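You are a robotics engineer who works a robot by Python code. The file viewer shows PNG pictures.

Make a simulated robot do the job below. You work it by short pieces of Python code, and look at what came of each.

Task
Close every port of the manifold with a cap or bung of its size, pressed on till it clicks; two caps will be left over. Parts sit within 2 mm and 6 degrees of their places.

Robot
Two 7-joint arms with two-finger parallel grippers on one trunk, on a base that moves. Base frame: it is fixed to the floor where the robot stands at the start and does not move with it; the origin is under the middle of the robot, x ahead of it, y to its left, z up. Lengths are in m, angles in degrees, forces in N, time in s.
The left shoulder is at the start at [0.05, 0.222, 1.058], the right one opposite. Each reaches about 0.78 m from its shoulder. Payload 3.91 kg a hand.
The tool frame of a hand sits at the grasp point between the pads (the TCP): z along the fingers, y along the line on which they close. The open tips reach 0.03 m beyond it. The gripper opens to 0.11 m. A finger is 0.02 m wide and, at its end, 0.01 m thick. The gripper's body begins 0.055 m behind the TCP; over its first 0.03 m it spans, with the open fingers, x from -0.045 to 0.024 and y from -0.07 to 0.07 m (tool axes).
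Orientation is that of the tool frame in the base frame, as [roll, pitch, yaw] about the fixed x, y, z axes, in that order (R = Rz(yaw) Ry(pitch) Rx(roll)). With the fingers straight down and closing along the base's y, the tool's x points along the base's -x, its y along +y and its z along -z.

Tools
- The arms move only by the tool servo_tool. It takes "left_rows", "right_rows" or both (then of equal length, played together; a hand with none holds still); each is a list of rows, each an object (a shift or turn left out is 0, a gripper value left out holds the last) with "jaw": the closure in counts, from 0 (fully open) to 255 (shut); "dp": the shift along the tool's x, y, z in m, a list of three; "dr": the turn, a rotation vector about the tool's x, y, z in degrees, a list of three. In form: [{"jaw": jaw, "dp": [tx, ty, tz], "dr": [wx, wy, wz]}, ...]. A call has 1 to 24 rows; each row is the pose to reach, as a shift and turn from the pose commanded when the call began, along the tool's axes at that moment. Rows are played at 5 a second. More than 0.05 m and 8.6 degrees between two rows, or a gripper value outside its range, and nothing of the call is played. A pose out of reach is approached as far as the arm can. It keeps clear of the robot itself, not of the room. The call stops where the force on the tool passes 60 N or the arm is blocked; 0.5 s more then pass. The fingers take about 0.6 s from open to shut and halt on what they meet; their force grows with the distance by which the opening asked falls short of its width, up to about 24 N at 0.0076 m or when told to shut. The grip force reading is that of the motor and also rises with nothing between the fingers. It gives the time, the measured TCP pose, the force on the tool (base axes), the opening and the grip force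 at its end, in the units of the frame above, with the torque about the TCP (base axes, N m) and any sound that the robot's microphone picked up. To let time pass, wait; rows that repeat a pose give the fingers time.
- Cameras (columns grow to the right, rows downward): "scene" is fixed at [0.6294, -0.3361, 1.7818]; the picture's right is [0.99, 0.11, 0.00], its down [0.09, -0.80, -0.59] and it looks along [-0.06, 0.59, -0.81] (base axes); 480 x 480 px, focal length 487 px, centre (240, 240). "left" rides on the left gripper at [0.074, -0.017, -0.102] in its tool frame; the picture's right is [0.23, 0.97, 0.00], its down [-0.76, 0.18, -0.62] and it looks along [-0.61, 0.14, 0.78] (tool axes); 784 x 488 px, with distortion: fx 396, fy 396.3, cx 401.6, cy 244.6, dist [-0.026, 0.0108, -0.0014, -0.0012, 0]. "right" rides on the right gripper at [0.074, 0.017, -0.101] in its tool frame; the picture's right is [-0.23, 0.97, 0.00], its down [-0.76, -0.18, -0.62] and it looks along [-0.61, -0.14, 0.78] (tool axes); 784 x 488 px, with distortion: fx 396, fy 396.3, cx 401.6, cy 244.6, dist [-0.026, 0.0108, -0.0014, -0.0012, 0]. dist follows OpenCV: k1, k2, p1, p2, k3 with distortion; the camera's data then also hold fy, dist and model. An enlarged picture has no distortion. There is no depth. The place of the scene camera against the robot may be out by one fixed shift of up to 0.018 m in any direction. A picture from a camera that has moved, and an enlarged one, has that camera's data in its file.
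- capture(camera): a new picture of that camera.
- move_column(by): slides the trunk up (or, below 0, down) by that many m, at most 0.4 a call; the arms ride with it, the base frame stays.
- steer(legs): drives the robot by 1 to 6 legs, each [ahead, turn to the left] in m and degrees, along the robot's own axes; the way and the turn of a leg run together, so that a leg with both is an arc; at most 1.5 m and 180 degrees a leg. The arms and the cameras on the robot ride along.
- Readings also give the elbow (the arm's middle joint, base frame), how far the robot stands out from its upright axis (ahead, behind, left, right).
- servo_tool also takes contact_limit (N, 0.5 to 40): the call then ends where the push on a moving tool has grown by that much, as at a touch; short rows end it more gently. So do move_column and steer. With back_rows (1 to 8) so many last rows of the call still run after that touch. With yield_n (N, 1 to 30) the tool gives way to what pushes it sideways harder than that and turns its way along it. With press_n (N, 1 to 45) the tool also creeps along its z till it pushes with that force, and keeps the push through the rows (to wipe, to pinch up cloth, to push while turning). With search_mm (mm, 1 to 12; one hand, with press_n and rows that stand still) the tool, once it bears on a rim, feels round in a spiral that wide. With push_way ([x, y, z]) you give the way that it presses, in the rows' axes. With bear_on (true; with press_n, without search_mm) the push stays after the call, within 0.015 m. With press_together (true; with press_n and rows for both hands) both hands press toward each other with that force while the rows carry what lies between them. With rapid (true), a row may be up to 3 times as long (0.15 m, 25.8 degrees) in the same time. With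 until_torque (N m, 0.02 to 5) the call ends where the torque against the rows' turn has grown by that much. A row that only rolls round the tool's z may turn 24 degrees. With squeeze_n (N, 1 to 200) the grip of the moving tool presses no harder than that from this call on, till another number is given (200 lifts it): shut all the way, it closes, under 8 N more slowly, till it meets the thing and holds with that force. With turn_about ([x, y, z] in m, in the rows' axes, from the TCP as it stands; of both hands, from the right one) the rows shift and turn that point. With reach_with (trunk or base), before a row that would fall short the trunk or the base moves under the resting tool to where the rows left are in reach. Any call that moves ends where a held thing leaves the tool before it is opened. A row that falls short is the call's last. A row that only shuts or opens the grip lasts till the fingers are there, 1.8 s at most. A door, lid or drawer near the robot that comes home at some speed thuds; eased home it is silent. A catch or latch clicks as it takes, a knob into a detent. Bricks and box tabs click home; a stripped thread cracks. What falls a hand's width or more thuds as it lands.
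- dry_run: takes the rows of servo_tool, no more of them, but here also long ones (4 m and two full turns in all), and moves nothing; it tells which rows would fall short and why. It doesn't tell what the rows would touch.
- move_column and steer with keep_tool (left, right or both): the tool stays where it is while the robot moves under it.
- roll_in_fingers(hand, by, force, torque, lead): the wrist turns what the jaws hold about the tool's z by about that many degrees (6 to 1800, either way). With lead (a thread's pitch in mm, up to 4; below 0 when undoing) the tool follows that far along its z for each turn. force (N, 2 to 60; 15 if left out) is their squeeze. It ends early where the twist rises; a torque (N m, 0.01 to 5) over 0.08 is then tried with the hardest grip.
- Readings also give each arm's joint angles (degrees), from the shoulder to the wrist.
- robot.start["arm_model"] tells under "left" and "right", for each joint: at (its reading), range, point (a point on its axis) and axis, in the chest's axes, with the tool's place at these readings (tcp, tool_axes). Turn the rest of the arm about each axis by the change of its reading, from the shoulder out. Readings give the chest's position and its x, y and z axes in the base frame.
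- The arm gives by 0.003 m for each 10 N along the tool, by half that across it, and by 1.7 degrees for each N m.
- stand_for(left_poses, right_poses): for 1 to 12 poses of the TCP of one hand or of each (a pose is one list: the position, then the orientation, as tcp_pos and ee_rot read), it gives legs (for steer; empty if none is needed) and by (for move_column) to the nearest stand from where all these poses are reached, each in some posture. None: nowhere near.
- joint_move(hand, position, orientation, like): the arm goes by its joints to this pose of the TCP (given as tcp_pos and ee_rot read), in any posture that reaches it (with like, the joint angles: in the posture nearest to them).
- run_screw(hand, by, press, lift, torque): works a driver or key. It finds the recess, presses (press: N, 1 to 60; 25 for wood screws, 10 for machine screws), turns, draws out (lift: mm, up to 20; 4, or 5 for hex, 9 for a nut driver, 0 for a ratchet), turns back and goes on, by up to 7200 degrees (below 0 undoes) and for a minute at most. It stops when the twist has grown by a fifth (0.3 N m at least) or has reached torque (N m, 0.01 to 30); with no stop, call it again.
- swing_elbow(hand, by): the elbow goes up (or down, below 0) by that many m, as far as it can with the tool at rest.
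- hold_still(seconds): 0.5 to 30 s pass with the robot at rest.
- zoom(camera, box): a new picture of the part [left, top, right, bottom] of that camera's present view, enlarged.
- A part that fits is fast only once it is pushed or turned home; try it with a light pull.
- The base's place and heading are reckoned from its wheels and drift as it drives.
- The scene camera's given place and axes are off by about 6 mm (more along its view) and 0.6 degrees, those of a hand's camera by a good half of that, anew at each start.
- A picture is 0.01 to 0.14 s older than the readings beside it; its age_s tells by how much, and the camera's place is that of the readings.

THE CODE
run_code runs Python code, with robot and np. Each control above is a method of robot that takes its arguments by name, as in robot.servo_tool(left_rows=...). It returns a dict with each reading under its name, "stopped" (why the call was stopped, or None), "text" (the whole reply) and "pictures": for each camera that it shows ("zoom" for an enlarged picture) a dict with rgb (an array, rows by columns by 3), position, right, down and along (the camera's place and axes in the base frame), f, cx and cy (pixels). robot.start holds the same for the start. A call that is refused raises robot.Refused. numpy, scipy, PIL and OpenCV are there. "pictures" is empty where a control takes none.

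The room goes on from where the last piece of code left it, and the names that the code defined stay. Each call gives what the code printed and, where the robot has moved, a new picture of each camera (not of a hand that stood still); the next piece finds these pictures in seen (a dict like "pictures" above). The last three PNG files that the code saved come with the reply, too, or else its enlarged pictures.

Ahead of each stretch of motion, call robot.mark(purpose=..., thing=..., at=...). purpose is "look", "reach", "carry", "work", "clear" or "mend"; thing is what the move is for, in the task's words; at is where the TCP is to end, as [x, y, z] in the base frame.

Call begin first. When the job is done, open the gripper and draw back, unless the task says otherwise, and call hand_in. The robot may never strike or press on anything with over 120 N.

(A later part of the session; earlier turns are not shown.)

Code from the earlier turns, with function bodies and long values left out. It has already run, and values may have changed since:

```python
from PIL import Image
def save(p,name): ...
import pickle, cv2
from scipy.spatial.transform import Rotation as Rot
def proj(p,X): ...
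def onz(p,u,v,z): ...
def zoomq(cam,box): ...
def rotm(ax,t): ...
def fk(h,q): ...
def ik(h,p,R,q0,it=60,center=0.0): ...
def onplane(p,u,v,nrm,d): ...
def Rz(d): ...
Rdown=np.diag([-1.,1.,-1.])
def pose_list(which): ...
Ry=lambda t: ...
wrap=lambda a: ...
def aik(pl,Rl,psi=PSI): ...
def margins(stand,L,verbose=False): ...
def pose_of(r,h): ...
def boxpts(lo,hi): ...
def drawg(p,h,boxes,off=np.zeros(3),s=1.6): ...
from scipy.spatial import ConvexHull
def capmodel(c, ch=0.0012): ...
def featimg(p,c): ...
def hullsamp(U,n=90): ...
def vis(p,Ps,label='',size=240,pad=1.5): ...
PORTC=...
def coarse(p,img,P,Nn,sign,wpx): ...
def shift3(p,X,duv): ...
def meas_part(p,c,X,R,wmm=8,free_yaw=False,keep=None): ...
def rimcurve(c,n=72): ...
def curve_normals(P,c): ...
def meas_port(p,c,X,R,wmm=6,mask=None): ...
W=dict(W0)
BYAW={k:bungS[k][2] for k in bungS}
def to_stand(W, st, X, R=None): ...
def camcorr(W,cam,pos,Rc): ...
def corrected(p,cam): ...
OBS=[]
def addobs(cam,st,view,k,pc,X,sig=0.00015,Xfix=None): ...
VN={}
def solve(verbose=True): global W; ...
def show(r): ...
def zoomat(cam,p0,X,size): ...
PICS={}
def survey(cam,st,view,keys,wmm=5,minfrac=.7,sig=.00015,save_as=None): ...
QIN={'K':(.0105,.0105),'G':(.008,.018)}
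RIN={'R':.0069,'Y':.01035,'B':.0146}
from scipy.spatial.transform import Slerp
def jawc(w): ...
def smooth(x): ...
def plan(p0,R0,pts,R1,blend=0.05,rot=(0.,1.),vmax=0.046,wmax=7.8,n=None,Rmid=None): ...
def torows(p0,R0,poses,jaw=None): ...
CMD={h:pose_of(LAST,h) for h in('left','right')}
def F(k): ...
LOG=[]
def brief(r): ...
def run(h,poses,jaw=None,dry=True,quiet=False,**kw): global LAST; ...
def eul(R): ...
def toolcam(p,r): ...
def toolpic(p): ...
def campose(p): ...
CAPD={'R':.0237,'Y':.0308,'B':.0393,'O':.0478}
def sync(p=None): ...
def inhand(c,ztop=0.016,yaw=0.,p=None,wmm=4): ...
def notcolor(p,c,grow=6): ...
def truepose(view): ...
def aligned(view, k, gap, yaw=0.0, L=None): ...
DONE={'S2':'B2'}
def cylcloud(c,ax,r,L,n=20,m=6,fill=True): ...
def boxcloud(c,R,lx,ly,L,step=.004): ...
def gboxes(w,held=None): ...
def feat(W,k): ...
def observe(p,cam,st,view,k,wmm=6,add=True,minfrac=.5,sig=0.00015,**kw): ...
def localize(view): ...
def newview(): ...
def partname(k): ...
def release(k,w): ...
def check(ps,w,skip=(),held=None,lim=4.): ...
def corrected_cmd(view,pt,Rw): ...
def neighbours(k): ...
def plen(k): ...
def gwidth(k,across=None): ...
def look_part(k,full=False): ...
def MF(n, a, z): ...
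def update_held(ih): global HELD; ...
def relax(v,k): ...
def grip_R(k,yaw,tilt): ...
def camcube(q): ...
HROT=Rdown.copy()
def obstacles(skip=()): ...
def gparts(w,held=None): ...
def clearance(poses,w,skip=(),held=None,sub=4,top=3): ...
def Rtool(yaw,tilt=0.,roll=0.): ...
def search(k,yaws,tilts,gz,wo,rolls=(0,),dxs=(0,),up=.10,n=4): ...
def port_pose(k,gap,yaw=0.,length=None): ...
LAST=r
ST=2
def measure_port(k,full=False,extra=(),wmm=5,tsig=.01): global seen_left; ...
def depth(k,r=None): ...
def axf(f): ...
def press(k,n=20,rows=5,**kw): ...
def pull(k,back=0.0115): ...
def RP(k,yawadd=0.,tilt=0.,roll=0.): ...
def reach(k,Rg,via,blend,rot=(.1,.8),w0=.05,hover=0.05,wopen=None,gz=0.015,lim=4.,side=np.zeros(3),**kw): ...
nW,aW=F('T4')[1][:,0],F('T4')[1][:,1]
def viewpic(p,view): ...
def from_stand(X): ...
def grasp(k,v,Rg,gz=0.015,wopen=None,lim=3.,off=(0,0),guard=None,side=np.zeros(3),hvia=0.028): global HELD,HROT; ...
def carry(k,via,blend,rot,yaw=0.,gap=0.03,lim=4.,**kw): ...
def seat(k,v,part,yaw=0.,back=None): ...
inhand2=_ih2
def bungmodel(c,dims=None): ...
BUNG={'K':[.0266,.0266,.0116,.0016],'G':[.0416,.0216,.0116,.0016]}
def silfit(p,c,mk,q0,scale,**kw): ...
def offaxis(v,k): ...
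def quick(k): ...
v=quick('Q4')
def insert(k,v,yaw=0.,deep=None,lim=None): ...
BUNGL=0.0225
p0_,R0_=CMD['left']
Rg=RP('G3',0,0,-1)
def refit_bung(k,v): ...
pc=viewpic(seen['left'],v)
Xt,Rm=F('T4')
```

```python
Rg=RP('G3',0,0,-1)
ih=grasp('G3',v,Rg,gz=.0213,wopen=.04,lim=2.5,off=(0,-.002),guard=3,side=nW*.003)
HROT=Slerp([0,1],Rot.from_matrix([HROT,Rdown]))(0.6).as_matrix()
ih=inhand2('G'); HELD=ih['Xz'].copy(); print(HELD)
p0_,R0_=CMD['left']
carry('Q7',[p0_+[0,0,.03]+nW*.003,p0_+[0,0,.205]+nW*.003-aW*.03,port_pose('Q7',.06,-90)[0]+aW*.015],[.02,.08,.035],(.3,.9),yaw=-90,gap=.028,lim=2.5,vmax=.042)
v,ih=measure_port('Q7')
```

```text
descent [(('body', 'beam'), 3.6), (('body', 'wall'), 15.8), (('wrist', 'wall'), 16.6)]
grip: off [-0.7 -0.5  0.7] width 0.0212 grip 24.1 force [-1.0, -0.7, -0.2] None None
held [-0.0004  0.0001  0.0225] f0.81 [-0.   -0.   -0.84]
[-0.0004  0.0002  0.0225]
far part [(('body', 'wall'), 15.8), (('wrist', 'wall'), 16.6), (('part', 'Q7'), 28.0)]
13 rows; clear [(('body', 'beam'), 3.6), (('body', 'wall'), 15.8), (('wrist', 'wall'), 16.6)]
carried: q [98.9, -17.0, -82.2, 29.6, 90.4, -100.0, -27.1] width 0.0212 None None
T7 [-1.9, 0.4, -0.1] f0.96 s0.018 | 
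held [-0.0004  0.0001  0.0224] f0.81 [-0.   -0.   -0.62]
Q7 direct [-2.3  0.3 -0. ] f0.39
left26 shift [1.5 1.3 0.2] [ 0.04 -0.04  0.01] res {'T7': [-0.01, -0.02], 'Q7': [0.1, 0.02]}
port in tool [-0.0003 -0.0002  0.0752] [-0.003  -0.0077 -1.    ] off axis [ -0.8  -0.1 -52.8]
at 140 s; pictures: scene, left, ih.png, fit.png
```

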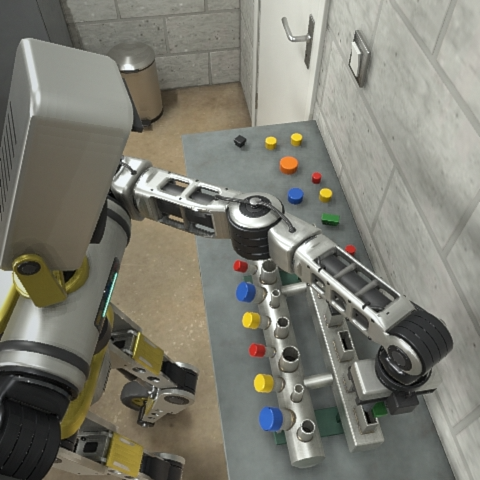

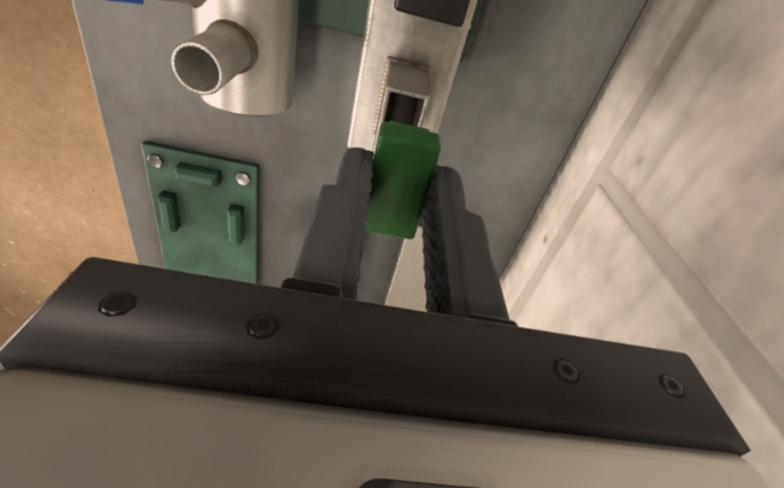

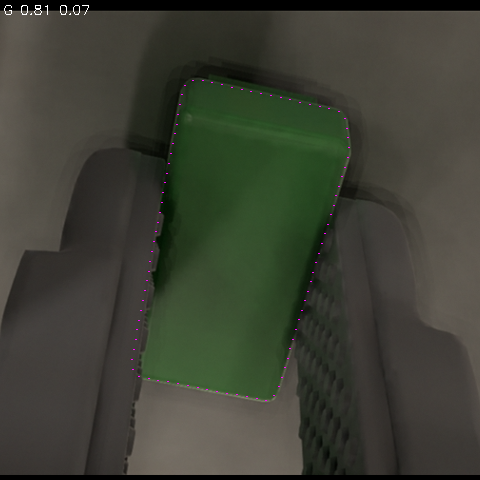

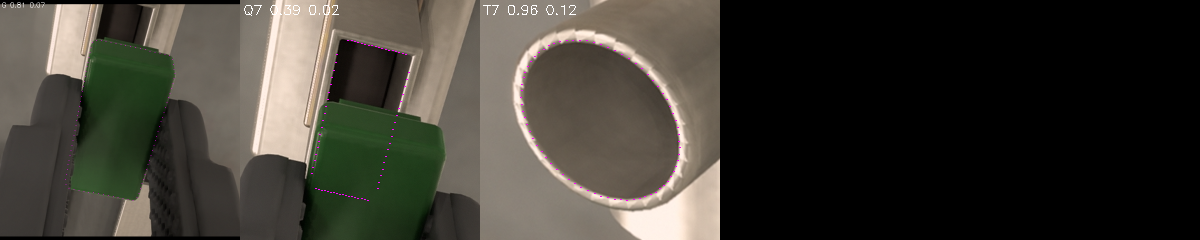

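```python
def rimcurve(c,n=72):
    if c in RIN:
        t=np.linspace(0,2*np.pi,n,endpoint=False); return np.c_[np.cos(t),np.sin(t),0*t]*RIN[c]
    a,b=QIN[c]; f=np.linspace(-1,1,40); o=np.ones_like(f); fa,fb=f*(a-.0009),f*(b-.0009)
    return np.vstack([np.c_[a*o,fb],np.c_[-fa,b*o],np.c_[-a*o,-fb],np.c_[fa,-b*o]])@np.eye(2,3)
def portmask(p,c,grow=11):
    pt=toolpic(p); M=(bungmodel(c) if c in 'KG' else capmodel(c))@HROT.T+HELD
    m=np.zeros(p['rgb'].shape[:2],np.uint8); w=LAST['left_gripper_width']/2
    bodies=[M,boxpts((-.011,w,-.03),(.011,w+.012,.031)),boxpts((-.011,-w-.012,-.03),(.011,-w,.031))]
    if c in 'KG': bodies.append(boxpts((-QIN[c][1]+.0005,-QIN[c][0]+.0005,-BUNGL),(QIN[c][1]-.0005,QIN[c][0]-.0005,0))@HROT.T+HELD)
    for B in bodies:
        U=proj(pt,B); cv2.fillConvexPoly(m,U[ConvexHull(U).vertices].round().astype(np.int32),1)
    m=cv2.dilate(m,np.ones((grow,grow),np.uint8))
    return lambda P:m[np.clip(P[:,1].astype(int),0,m.shape[0]-1),np.clip(P[:,0].astype(int),0,m.shape[1]-1)]==0
def quick(k,extra=()):
    v=newview(); c=PORTC[k]; survey('left',ST,v,neighbours(k)+list(extra),wmm=5,minfrac=.7,sig=.00012)
    p0=robot.capture(camera='left')['pictures']['left']; p=zoomat('left',p0,F(k)[0],0.06); PICS[(v,k)]=p
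    have=any(o['view']==v for o in OBS)
    if have: localize(v)
    else: VN[v]=np.zeros(6)
    pv=viewpic(p,v); X,R=F(k); P=None
    if c in 'KG':
        inf=meas_port(pv,c,X,R,1.2 if have else 2.5,mask=portmask(p,c)); P=inf['P']; dd=(inf['X']-X)@R*1000; print('direct',dd.round(2),'f%.2f'%inf['frac'])
        if inf['frac']>.24: addobs('left',ST,v,k,pv,inf['X'],.00015); localize(v)
    else: P=proj(pv,rimcurve(c)@R.T+X)
    im=vis(pv,[P],k,size=600,pad=1.7); Image.fromarray(np.clip(255*(im/255.)**.7,0,255).astype(np.uint8)).save('z.png')
    print('off axis',offaxis(v,k)); return v
def closein(k,v,yaw=0.,gap=.006,**kw):
    p1,R1=aligned(v,k,gap,yaw); p0_,R0_=CMD['left']; ax=R1@HROT[:,2]
    run('left',plan(p0_,R0_,[p1+ax*.008,p1],R1,blend=.005,vmax=.012,rot=(0,.6)),quiet=True)
    return quick(k,**kw)
update_held(ih); v=closein('Q7',v,-90)
```

```text
T7 [-2.1, 0.6, -0.1] f0.93 s0.021 | 
left27 shift [ 1.2  0.9 -1. ] [ 0.04 -0.05  0.01] res {'T7': [0.04, -0.02]}
direct [-0.47 -0.06 -0.02] f0.28
left27 shift [ 1.5  1.3 -0.3] [ 0.04 -0.04  0.02] res {'T7': [0.0, -0.0], 'Q7': [0.07, -0.02]}
off axis [-0.2 -0.9 -5.9]
at 141 s; pictures: scene, left, z.png
```

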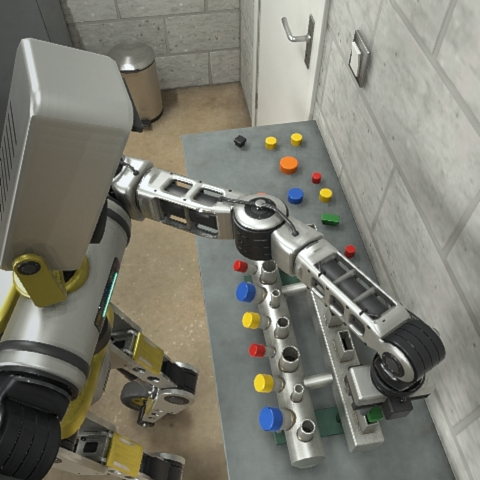

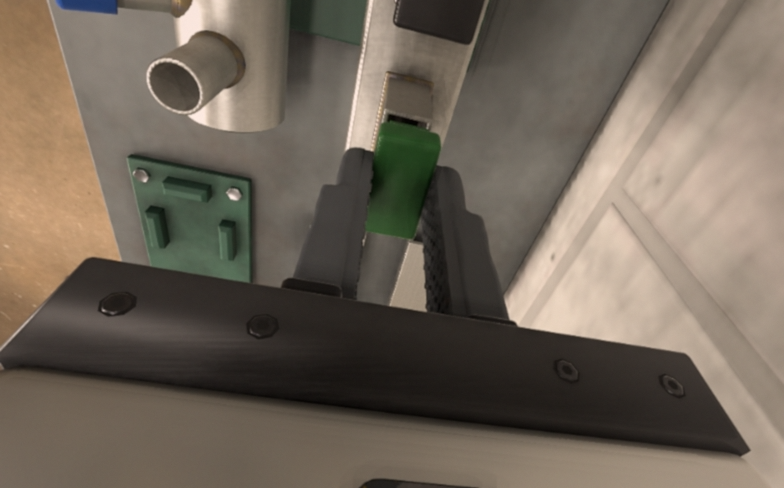

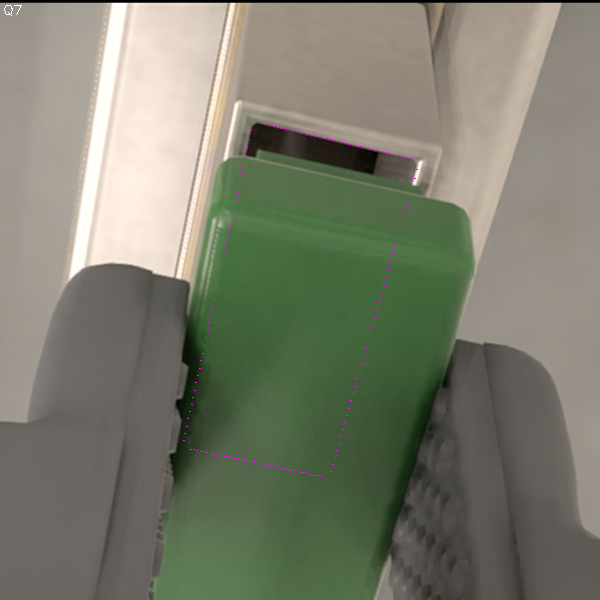

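```python
seat('Q7',v,'G3',yaw=-90,back=0.0135)
```

```text
slid on: depth [ 0.1  1.2 10. ] force [-0.1  0.5 -0.3] stop stopped in row 5 (le heard None
pressed: depth [-0.1  0.6 11.2] force [ -0.3   1.2 -19.6] stop None heard snap
pulled: depth [1.1 1.  8. ] force [ 0.  -0.2  0.7] stop None heard pop
Traceback (most recent call last):
  File "code80", line 1, in <module>
    seat('Q7',v,'G3',yaw=-90,back=0.0135)
    ~~~~^^^^^^^^^^^^^^^^^^^^^^^^^^^^^^^^^
  File "code69", line 20, in seat
    if not(f[2]>2 and d2[2]>d[2]-2.5): raise RuntimeError('pull unclear')
                                       ^^^^^^^^^^^^^^^^^^^^^^^^^^^^^^^^^^
RuntimeError: pull unclear
at 145 s; pictures: scene, left
```

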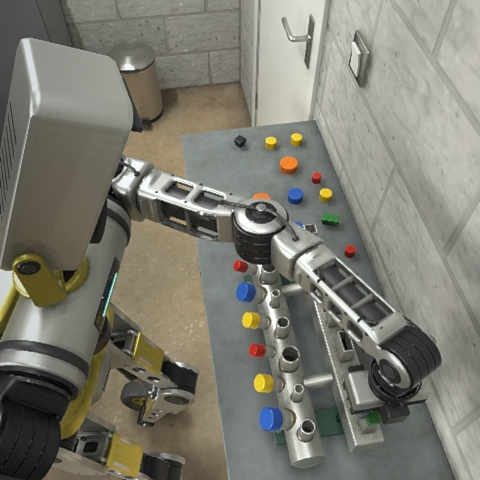

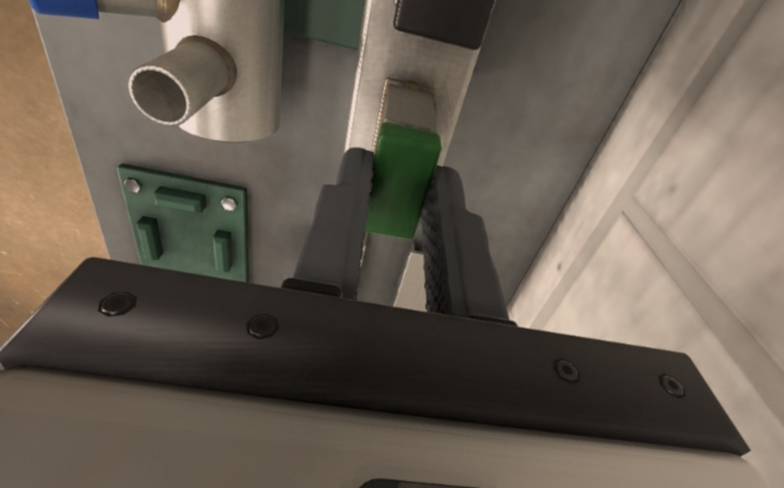

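```python
robot.mark(purpose='mend',thing='oblong bung',at=port_pose('Q7',-0.011,-90)[0].round(4).tolist())
p0_,R0_=CMD['left']; ax=R0_@HROT[:,2]
r=run('left',[(p0_+ax*d,R0_) for d in (.004,.009,.012)],quiet=True); print(r['left_wrist_force'],r.get('heard'),r['left_gripper_width'])
CMD['left']=sync(); ih=inhand2('G'); print(ih['Xz'],HELD,ih['q'][3:]); update_held(ih)
v=quick('Q7')
```

```text
[-0.2, 0.3, -1.0] None 0.0211
[-0.0003  0.0001  0.0221] [-0.0004  0.0001  0.0224] [-0.0003 -0.001  -0.3468]
T7 [-1.7, 0.8, -0.1] f0.96 s0.022 | 
left28 shift [ 0.9  0.9 -0.8] [ 0.04 -0.04  0.  ] res {'T7': [0.03, -0.02]}
direct [-0.11 -0.07  0.05] f0.29
left28 shift [ 1.   1.1 -0.7] [ 0.04 -0.03  0.02] res {'T7': [0.02, 0.0], 'Q7': [0.02, -0.03]}
off axis [-0.9  0.5 -5.7]
at 146 s; pictures: scene, left, z.png
```

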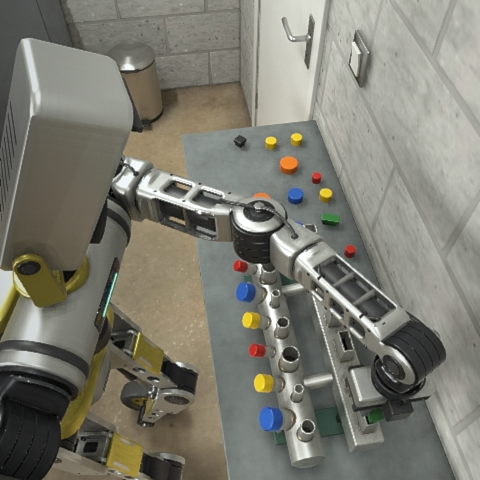

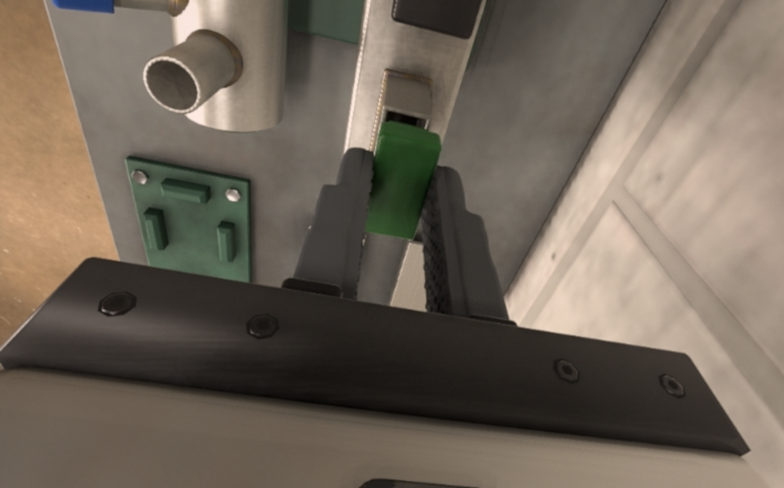

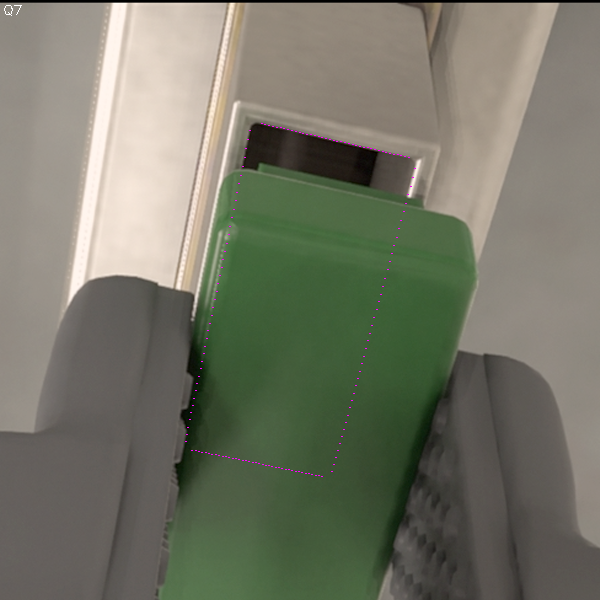

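```python
def pull(k,n=4,rows=6):
    r=run('left',[CMD['left']]*rows,press_n=n,push_way=HROT[:,2].round(4).tolist(),dry=False,quiet=True); d=depth(k); f=axf(r['left_wrist_force'])
    print('pulled: depth',d,'force',f,'mean',axf(r['left_mean force']),'stop',r['stopped'],'heard',r.get('heard'),'t',r['clock']); return d,f,r
H0=HELD.copy(); o=offaxis(v,'Q7')/1000; Rp=F('Q7')[1]; HELD=HELD+truepose(v)[1].T@(Rp@np.array([o[0],o[1],0]))*0.4
d,f,r=insert('Q7',v,-90); HELD=H0
if d[2]>7:
    d,f,r=press('Q7',22); print(r['clock'])
    if 'snap' in str(r.get('heard')): d2,f,r=pull('Q7')
```

```text
slid on: depth [ 1.1 -0.1 10. ] force [ 0.9  0.  -0.9] stop stopped in row 5 (le heard None
pressed: depth [ 1.  -0.4 10.4] force [  0.1   1.2 -21.7] stop None heard snap
149.0
pulled: depth [0.1 0.9 1.9] force [ 0.1 -0.3  0.4] mean [-0.3 -0.2 -2.5] stop None heard pop t 150.7
at 151 s; pictures: scene, left
```

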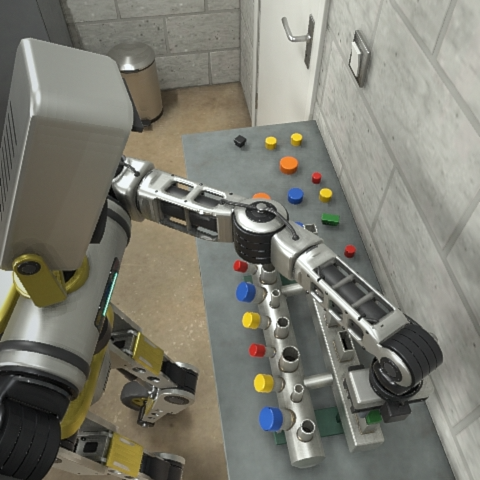

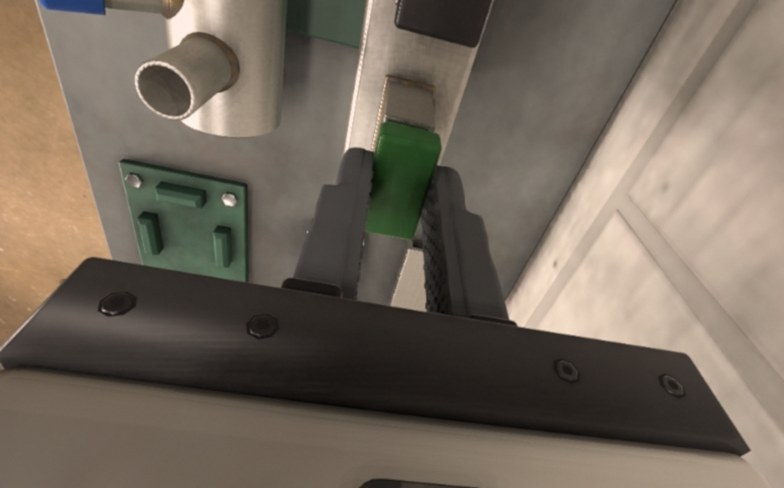

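```python
robot.mark(purpose='mend',thing='oblong bung',at=port_pose('Q7',-0.011,-90)[0].round(4).tolist())
p0_,R0_=CMD['left']; ax=R0_@HROT[:,2]
r=run('left',[(p0_+ax*d,R0_) for d in (.003,.006)],quiet=True)
CMD['left']=sync(); ih=inhand2('G'); print(ih['Xz'],HELD,ih['q'][3:]); update_held(ih)
v=quick('Q7')
H0=HELD.copy(); o=offaxis(v,'Q7')/1000; Rp=F('Q7')[1]; HELD=HELD+truepose(v)[1].T@(Rp@np.array([o[0],o[1],0]))*0.4
d,f,r=insert('Q7',v,-90); HELD=H0
if d[2]>7:
    d,f,r=press('Q7',25,rows=6)
    v=quick('Q7'); save(zoomq('scene',[329,372,409,452]),'sc.png')
```

```text
[-0.0002  0.0001  0.0221] [-0.0003  0.0001  0.0221] [-0.0003 -0.0009 -0.2407]
T7 [-0.1, 0.4, -0.1] f0.94 s0.022 | 
left29 shift [ 0.   0.3 -0.2] [ 0.01 -0.   -0.  ] res {'T7': [0.0, -0.01]}
direct [-1.51  0.08 -0.31] f0.26
left29 shift [0.9 1.5 2. ] [ 0.02 -0.   -0.02] res {'T7': [-0.07, -0.05], 'Q7': [0.19, 0.09]}
off axis [-1.5 -1.5 -5.3]
slid on: depth [1.7 1.3 9.5] force [ 0.2  2.1 -1.2] stop stopped in row 5 (le heard None
pressed: depth [ 0.3  1.5 10.9] force [  1.7   4.5 -25.5] stop None heard snap
T7 [-0.5, 1.1, -0.1] f0.94 s0.017 | 
left30 shift [ 0.1  0.9 -0.6] [ 0.03 -0.01 -0.01] res {'T7': [0.01, -0.02]}
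direct [-1.28  0.59 -0.7 ] f0.00
off axis [-0.   0.5 11.4]
at 154 s; pictures: scene, left, z.png, sc.png
```

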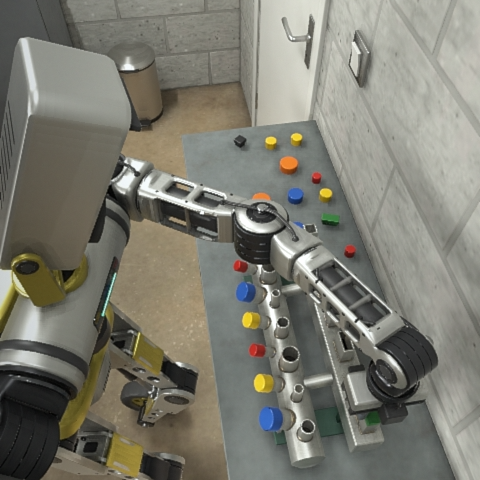

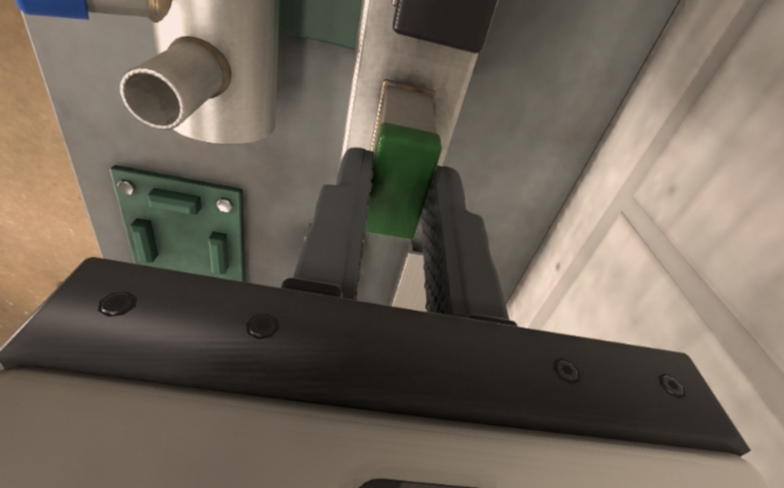

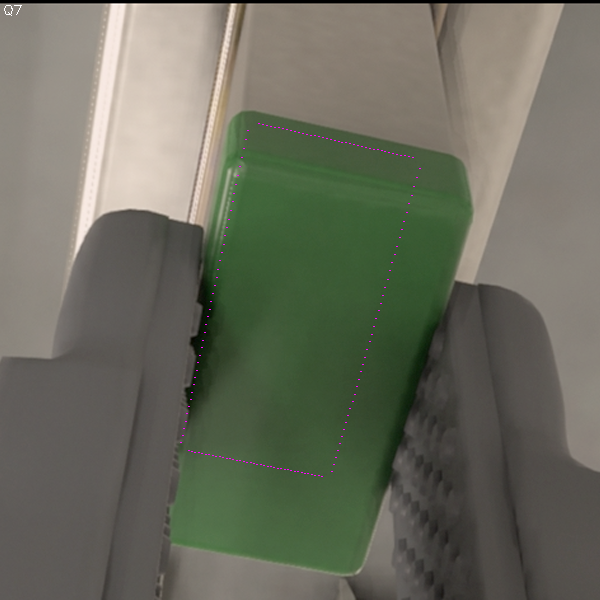

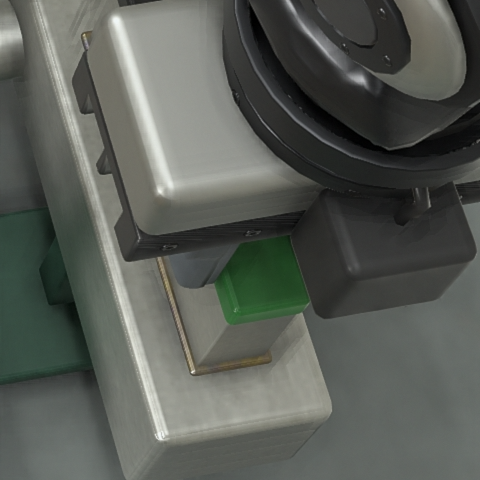

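```python
def back(d,n=3):
    pa,Ra=CMD['left']; ax=Ra@HROT[:,2]; q=(pa+ax*d,Ra); r=run('left',[q]*n,dry=False,quiet=True)
    f=axf(r['left_wrist_force']); print('back %.1f'%(d*1000),'force',f,'heard',r.get('heard')); return f[2],r
robot.mark(purpose='work',thing='oblong bung',at=port_pose('Q7',-0.011,-90)[0].round(4).tolist())
f,r=back(.008)
for i in range(5):
    if f>2.5 or r.get('heard'): break
    f,r=back(max(.0008,(3.2-f)/4000))
print(depth('Q7'))
```

```text
back 8.0 force [ 0.2  2.2 -7.5] heard None
back 2.7 force [-0.3  1.3 -2.5] heard None
back 1.4 force [-0.2  1.4  0.6] heard None
back 0.8 force [-3.6  2.  -0.3] heard None
back 0.9 force [-3.4  0.6  1.9] heard None
back 0.8 force [-2.5  1.1  3.9] heard None
[ 1.5  1.5 11.6]
at 159 s; pictures: scene
```

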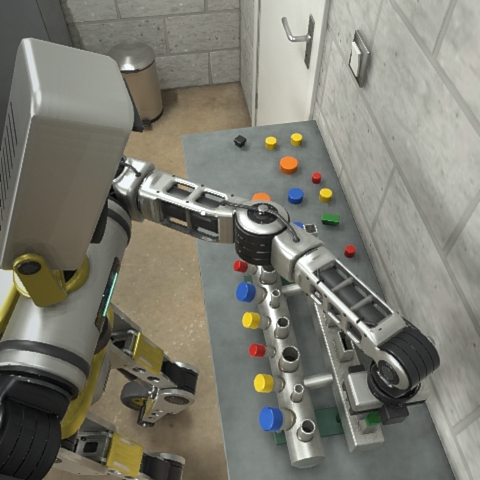

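```python
for i in range(4):
    f,r=back(.001)
    if f>9 or r.get('heard'): break
print(depth('Q7'))
```

```text
back 1.0 force [-3.2  1.2  6.8] heard None
back 1.0 force [-1.9  0.1  7.1] heard None
back 1.0 force [0.2 2.  0.6] heard pop
[ 0.8 -0.9  6.1]
at 161 s; pictures: scene, left
```

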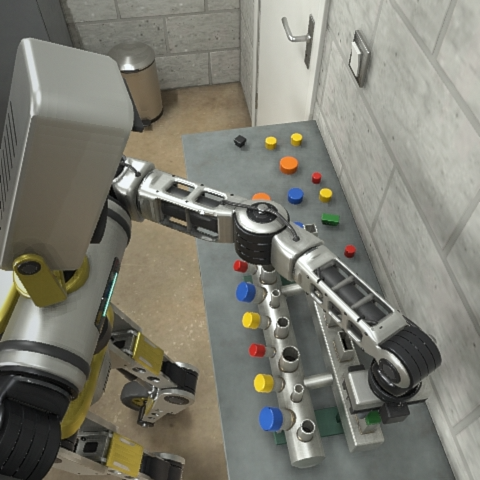

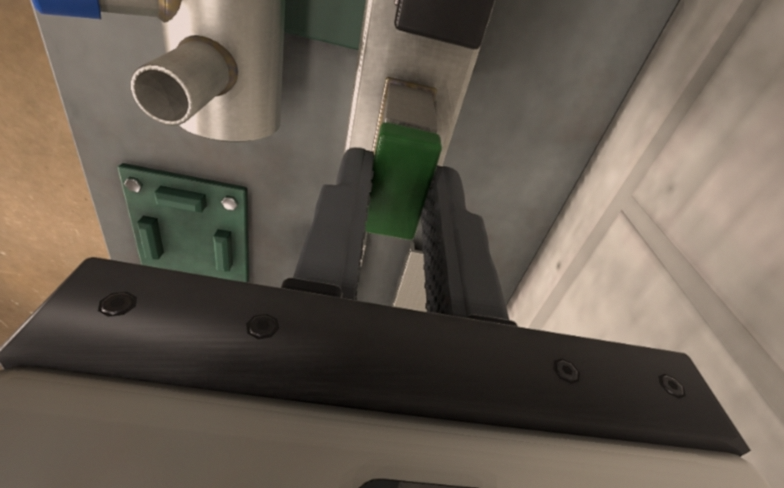

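```python
def pull(k,fpush):
    pa,Ra=CMD['left']; ax=Ra@HROT[:,2]; d=(fpush+3.6)/2100; q=(pa+ax*d,Ra)
    r=run('left',[(pa+ax*d*.6,Ra),q,q,q],dry=False,quiet=True); f=axf(r['left_wrist_force']); print('pull %.1f'%(d*1000),f,'heard',r.get('heard'))
    fz=f[2]
    if fz<1.8 and not r.get('heard'): fz,r=back((3.6-fz)/2200)
    d=depth(k); print('depth',d); return d,fz,r
def seat(k,v,part,yaw=0.,inserted=False):
    h=None
    if not inserted:
        d,f,r=insert(k,v,yaw); need=13 if PORTC[k] in 'RYB' else 6.5; h=r.get('heard')
        if d[2]<need: raise RuntimeError('not on')
    d,f,r=press(k)
    if 'snap' not in str(r.get('heard'))+str(h): raise RuntimeError('no snap')
    d2,fz,r=pull(k,-f[2])
    if r.get('heard') or not(fz>1.5 and d2[2]>d[2]-2.5): raise RuntimeError('pull unclear')
    DONE[k]=part
robot.mark(purpose='mend',thing='oblong bung',at=port_pose('Q7',-0.011,-90)[0].round(4).tolist())
p0_,R0_=CMD['left']; ax=R0_@HROT[:,2]
r=run('left',[(p0_+ax*d,R0_) for d in (.004,.008,.008,.004,0,-.004,-.007)],contact_limit=5,quiet=True); d=depth('Q7'); print(d,axf(r['left_wrist_force']),r['stopped'],r.get('heard'))
if d[2]>6.5:
    robot.mark(purpose='work',thing='oblong bung',at=port_pose('Q7',-0.011,-90)[0].round(4).tolist())
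    seat('Q7',None,'G3',inserted=True)
```

```text
[ 1.6  1.8 10.6] [-0.1  1.1 -0.3] stopped in row 7 (left hand): the force on the tool changed by as much as was asked; the commanded pose now lies on the row's line, as far along as the tool got None
pressed: depth [ 0.2  0.1 11.1] force [ -0.6   4.6 -20.3] stop None heard snap
pull 11.4 [-3.3 -1.   4.3] heard None
depth [ 1.3  0.9 10.2]
at 165 s; pictures: scene, left
```

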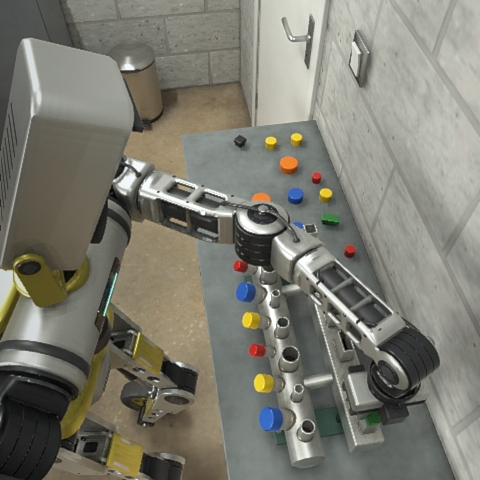

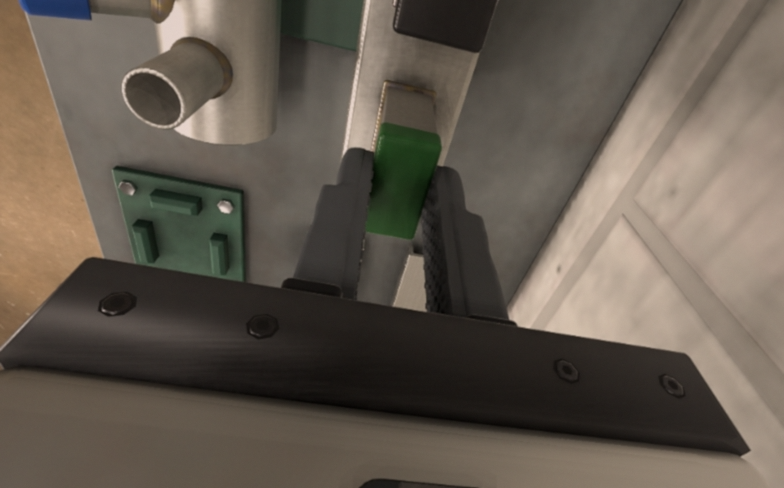

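```python
def release(k,w):
    robot.mark(purpose='clear',thing=partname(PORTC[k]),at=CMD['left'][0].round(4).tolist())
    r=run('left',[CMD['left']],jaw=jawc(w),dry=False,quiet=True)
    t,R=sync(); CMD['left']=(t,R); print('released, width',r['left_gripper_width'],'force',r['left_wrist_force'],'heard',r.get('heard'))
    if r.get('heard'): raise RuntimeError('sound at release')
release('Q7',0.036)
print([(r['clock'],r['heard']) for r in LOG if r.get('heard')])
search('R3',[-15,-10,-5,0],[8,10,12],.0155,.04,dxs=(0,-.002),n=4,up=.06)
p0_,R0_=CMD['left']; Rg=Rtool(-8,11)
reach('R3',Rg,[p0_+[0,0,.05],MF(.17,.17,.10)],[.035,.09],rot=(.1,.72),w0=.036,gz=.0155,wopen=.04,hover=.055,side=-nW*.004,lim=5)
v=look_part('R3')
```

```text
released, width 0.0358 force [0.3, 0.4, 0.6] heard None
[(19.1, 'snap'), (33.3, 'snap'), (48.0, 'snap'), (61.9, 'snap'), (77.8, 'snap'), (94.2, 'snap'), (110.2, 'snap'), (127.8, 'snap'), (129.7, 'pop'), (144.2, 'snap'), (145.3, 'pop'), (149.0, 'snap'), (150.7, 'pop'), (154.4, 'snap'), (160.7, 'pop'), (163.9, 'snap')]
R3
(11.4, -10.0, 12, 0, 0, [(('cam', 'beam'), 11.4), (('box', 'wall'), 11.9), (('body', 'wall'), 13.4)])
(11.3, -5.0, 10, 0, -0.002, [(('cam', 'Q1'), 11.3), (('box', 'wall'), 11.3), (('body', 'wall'), 17.0)])
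(11.2, -15.0, 12, 0, -0.002, [(('body', 'wall'), 11.2), (('cam', 'beam'), 12.8), (('box', 'wall'), 13.6)])
(11.2, -10.0, 10, 0, -0.002, [(('box', 'wall'), 11.2), (('body', 'wall'), 12.9), (('cam', 'beam'), 14.6)])
far part [(('box', 'wall'), 14.7), (('body', 'wall'), 17.9), (('F1', 'wall'), 24.5)]
15 rows; clear [(('f1', 'Q7'), 5.5), (('f2', 'Q7'), 9.0), (('F1', 'Q7'), 12.6)]
hover off [ 1.2 -0.1 -3.6] q [72.3, 55.2, -71.9, 84.1, 76.7, -82.0, 19.1] None None
R3 [0.4, -0.0, -0.8] f0.98  | G1 [0.8, -0.4, 0.7] f0.68 y-0.1 | 
left31 shift [ 0.2 -0.4  0.1] [-0.01 -0.01 -0.01] res {'R3': [-0.01, 0.0]}
part in tool [0.0074 0.0026 0.0665]
at 169 s; pictures: scene, left, fit0.png
```

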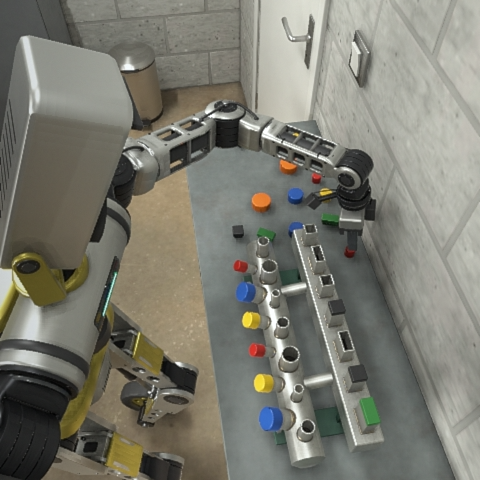

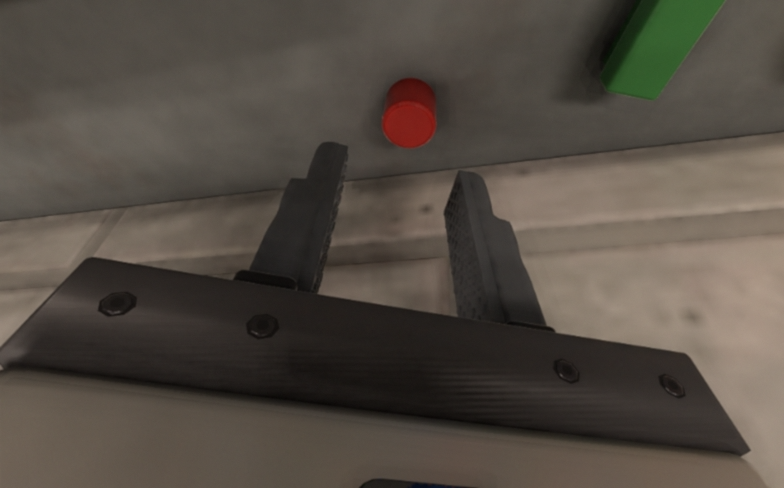

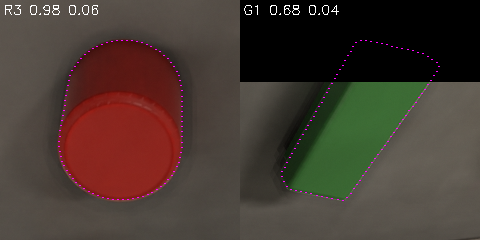

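```python
ih=grasp('R3',v,Rg,gz=.016,wopen=.04,lim=5,off=(-.001,0),side=-nW*.003)
p0_,R0_=CMD['left']
carry('T6',[p0_+[0,0,.05]-nW*.008,p0_+[0,0,.215]-nW*.03-aW*.02,port_pose('T6',.075)[0]+aW*.02],[.02,.08,.04],(.3,.9),gap=.03,lim=5)
v,ih=measure_port('T6',tsig=.5)
```

```text
descent [(('box', 'wall'), 11.6), (('cam', 'beam'), 13.3), (('body', 'wall'), 14.8)]
grip: off [-1.1 -2.1  0.2] width 0.023 grip 24.0 force [-0.7, 0.3, -0.1] None None
held [-0.0011  0.0003  0.0159] f0.70 [ 0. -0. -0.]
far part [(('box', 'wall'), 25.6), (('body', 'wall'), 28.8), (('part', 'T6'), 30.0)]
15 rows; clear [(('box', 'wall'), 11.6), (('cam', 'beam'), 13.3), (('body', 'wall'), 14.8)]
carried: q [98.3, 4.9, -87.2, 91.7, 87.7, -95.6, 101.8] width 0.023 None None
T4 [1.1, -0.2, 0.0] f0.85 s0.002 | T5 [1.0, -0.2, 0.0] f0.93 s0.002 | T7 [0.9, 0.0, -0.0] f0.96 s0.002 | 
held [-0.0011  0.0002  0.0159] f0.76 [ 0.15 -0.18  0.  ]
T6 direct [ 1.  -0.1  0. ] f0.99
left32 shift [ 0.5 -0.7  0. ] [ 0.01 -0.01 -0.07] res {'T4': [-0.0, 0.02], 'T5': [-0.02, 0.02], 'T7': [0.01, -0.04], 'T6': [-0.02, -0.03]}
port in tool [0.0082 0.0019 0.0658] [-0.1875  0.0014 -0.9823] off axis [  0.2   1.8 -50.7]
at 174 s; pictures: scene, left, ih.png, fit.png
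```

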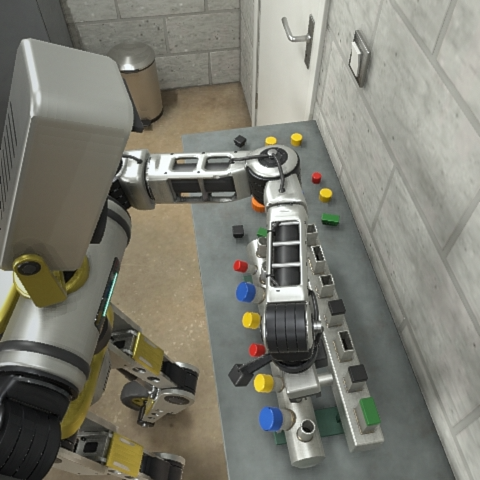

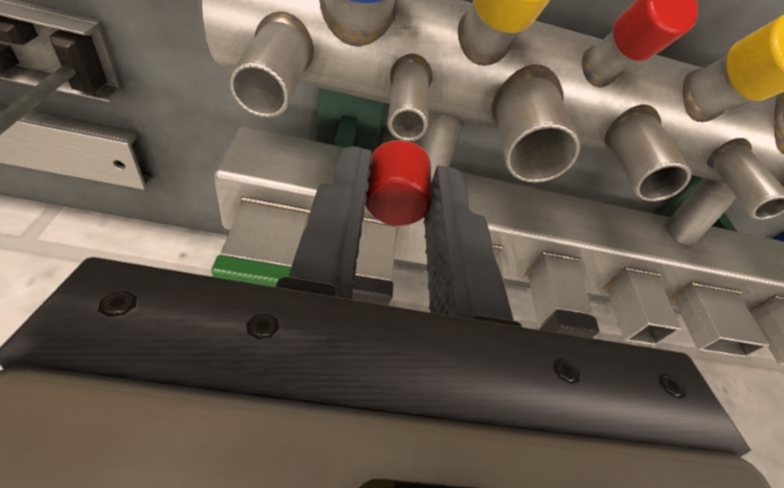

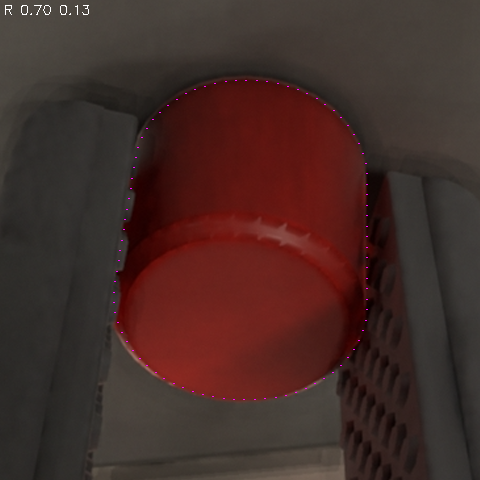

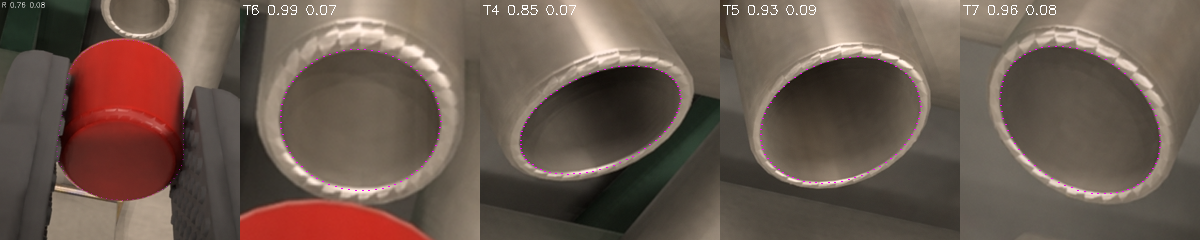

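```python
def release(k,w):
    robot.mark(purpose='clear',thing=partname(PORTC[k]),at=CMD['left'][0].round(4).tolist())
    pa,Ra=CMD['left']; fz=max(0,axf(LAST['left_wrist_force'])[2]); q=(pa-Ra@HROT[:,2]*fz/2200,Ra)
    r=run('left',[q,q],jaw=[None,jawc(w)],dry=False,quiet=True)
    t,R=sync(); CMD['left']=(t,R); print('released, width',r['left_gripper_width'],'force',r['left_wrist_force'],'heard',r.get('heard'))
    if r.get('heard'): raise RuntimeError('sound at release')
update_held(ih); v=closein('T6',v,gap=.005); seat('T6',v,'R3'); release('T6',CAPD['R']+.014)
ps_=zoomq('scene',[296,269,376,349]); inf=observe(ps_,'scene',0,'scene0','cQ4',wmm=3,add=False); print(inf['d'],inf['frac']); save(ps_,'sc.png')
```

```text
T4 [1.0, -1.1, -0.0] f0.82 s0.007 | T5 [0.6, -1.2, 0.0] f0.90 s0.007 | T7 [-0.3, -1.3, 0.0] f0.97 s0.007 | cS4 [-0.9, -0.3, -3.3] f0.87  | 
left33 shift [ 1.3  0.6 -0. ] [ 0.02 -0.05 -0.03] res {'T4': [0.03, -0.02], 'T5': [0.04, 0.02], 'T7': [-0.02, -0.03], 'cS4': [-0.47, 0.42]}
off axis [-0.1 -1.  -5.3]
slid on: depth [ 1.1 -0.7 16.8] force [-0.4  0.9 -0.6] stop stopped in row 6 (le heard None
pressed: depth [ 1.1 -1.1 19.5] force [  0.6   1.7 -18.5] stop None heard snap
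pull 10.5 [-3.1  0.5  2.5] heard None
depth [ 1.   1.3 19.1]
released, width 0.0383 force [-0.2, 0.2, 0.3] heard None
[ 0.1609 -0.3501  0.9169] 1.0
at 181 s; pictures: scene, left, z.png, sc.png
```

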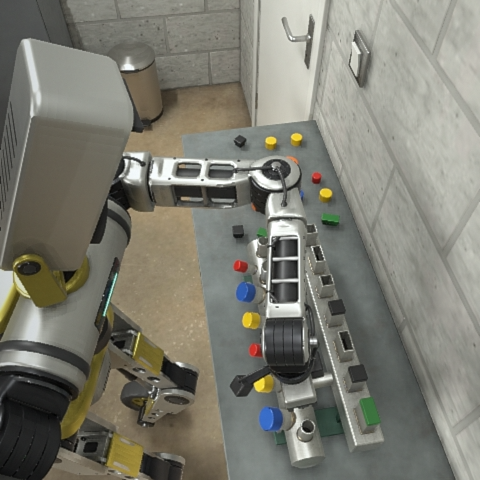

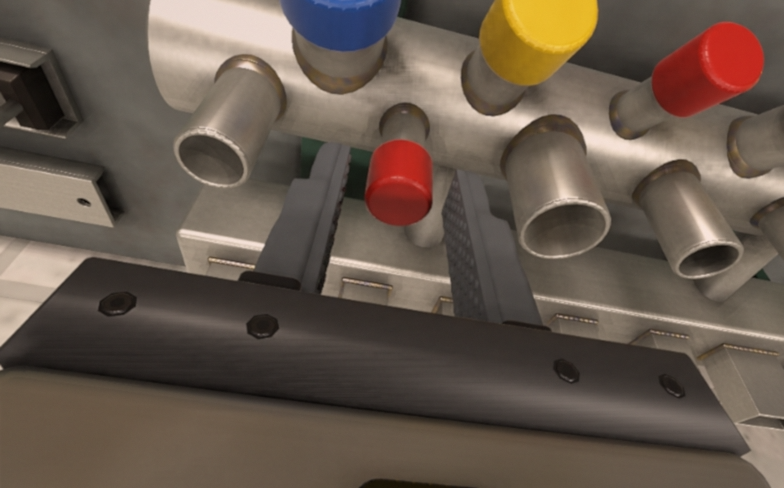

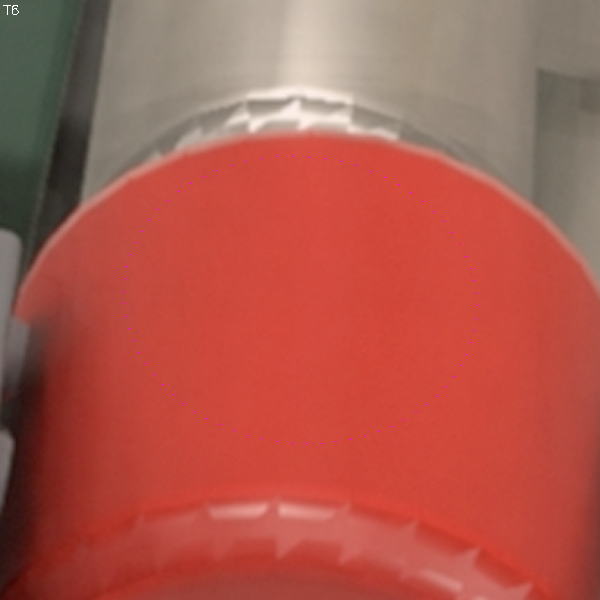

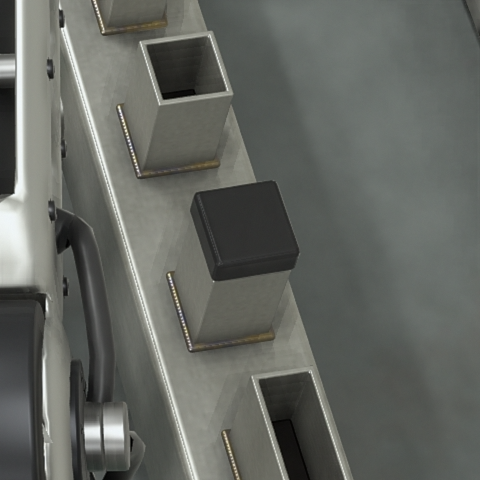

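```python
Xp,Rp=F('Q4'); Rg=Rp@Rdown; g=Xp+[0,0,.0129+.021]; p0_,R0_=CMD['left']
ps=plan(p0_,R0_,[p0_+[0,0,.075],g+[0,0,.045]-nW*.02-aW*.02,g+[0,0,.028]],Rg,blend=[.04,.025],rot=(.15,.85))
check(ps,.042)
robot.mark(purpose='mend',thing='square bung',at=g.round(4).tolist())
r=run('left',ps,jaw=[None]*2+[jawc(.042)]*(len(ps)-2),quiet=True)
v=newview(); survey('left',ST,v,['Q2','Q3','Q5','cQ6'],wmm=5,minfrac=.7,sig=.00012); localize(v)
p1,R1=corrected_cmd(v,g,Rg); ps=plan(*CMD['left'],[p1+[0,0,.014],p1],R1,blend=.008,vmax=.02,rot=(0,.5))
r=run('left',ps+[ps[-1]],jaw=[None]*len(ps)+[255],quiet=True); print(r['left_gripper_width'],r['left_wrist_force'],r.get('heard'))
HELD=np.array([0,0,.021]); HROT=Rdown.copy(); ih=inhand2('K',zsig=.01); print(ih['Xz'],ih['frac']); HELD=ih['Xz'].copy()
```

```text
7 rows; clear [(('f1', 'T6'), 9.2), (('f2', 'T6'), 9.3), (('F1', 'T6'), 9.5)]
Q2 [-1.1, -0.2, 0.0] f1.00 s-0.006 | Q3 [-0.7, 0.0, 0.0] f1.00 s0.001 | Q5 [-0.2, 0.3, 0.0] f1.00 s-0.002 | cQ6 [-0.7, 0.4, 0.5] f1.00  | 
left34 shift [-0.6  0.   0.6] [ 0.08  0.03 -0.03] res {'Q2': [0.06, 0.06], 'Q3': [-0.05, -0.01], 'Q5': [-0.05, -0.02], 'cQ6': [0.3, -0.14]}
0.026 [-0.1, 0.2, 0.2] None
[0.0016 0.     0.0212] 0.9772727272727273
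at 184 s; pictures: scene, left, 646_zoom.png, 647_zoom.png, 650_zoom.png
```

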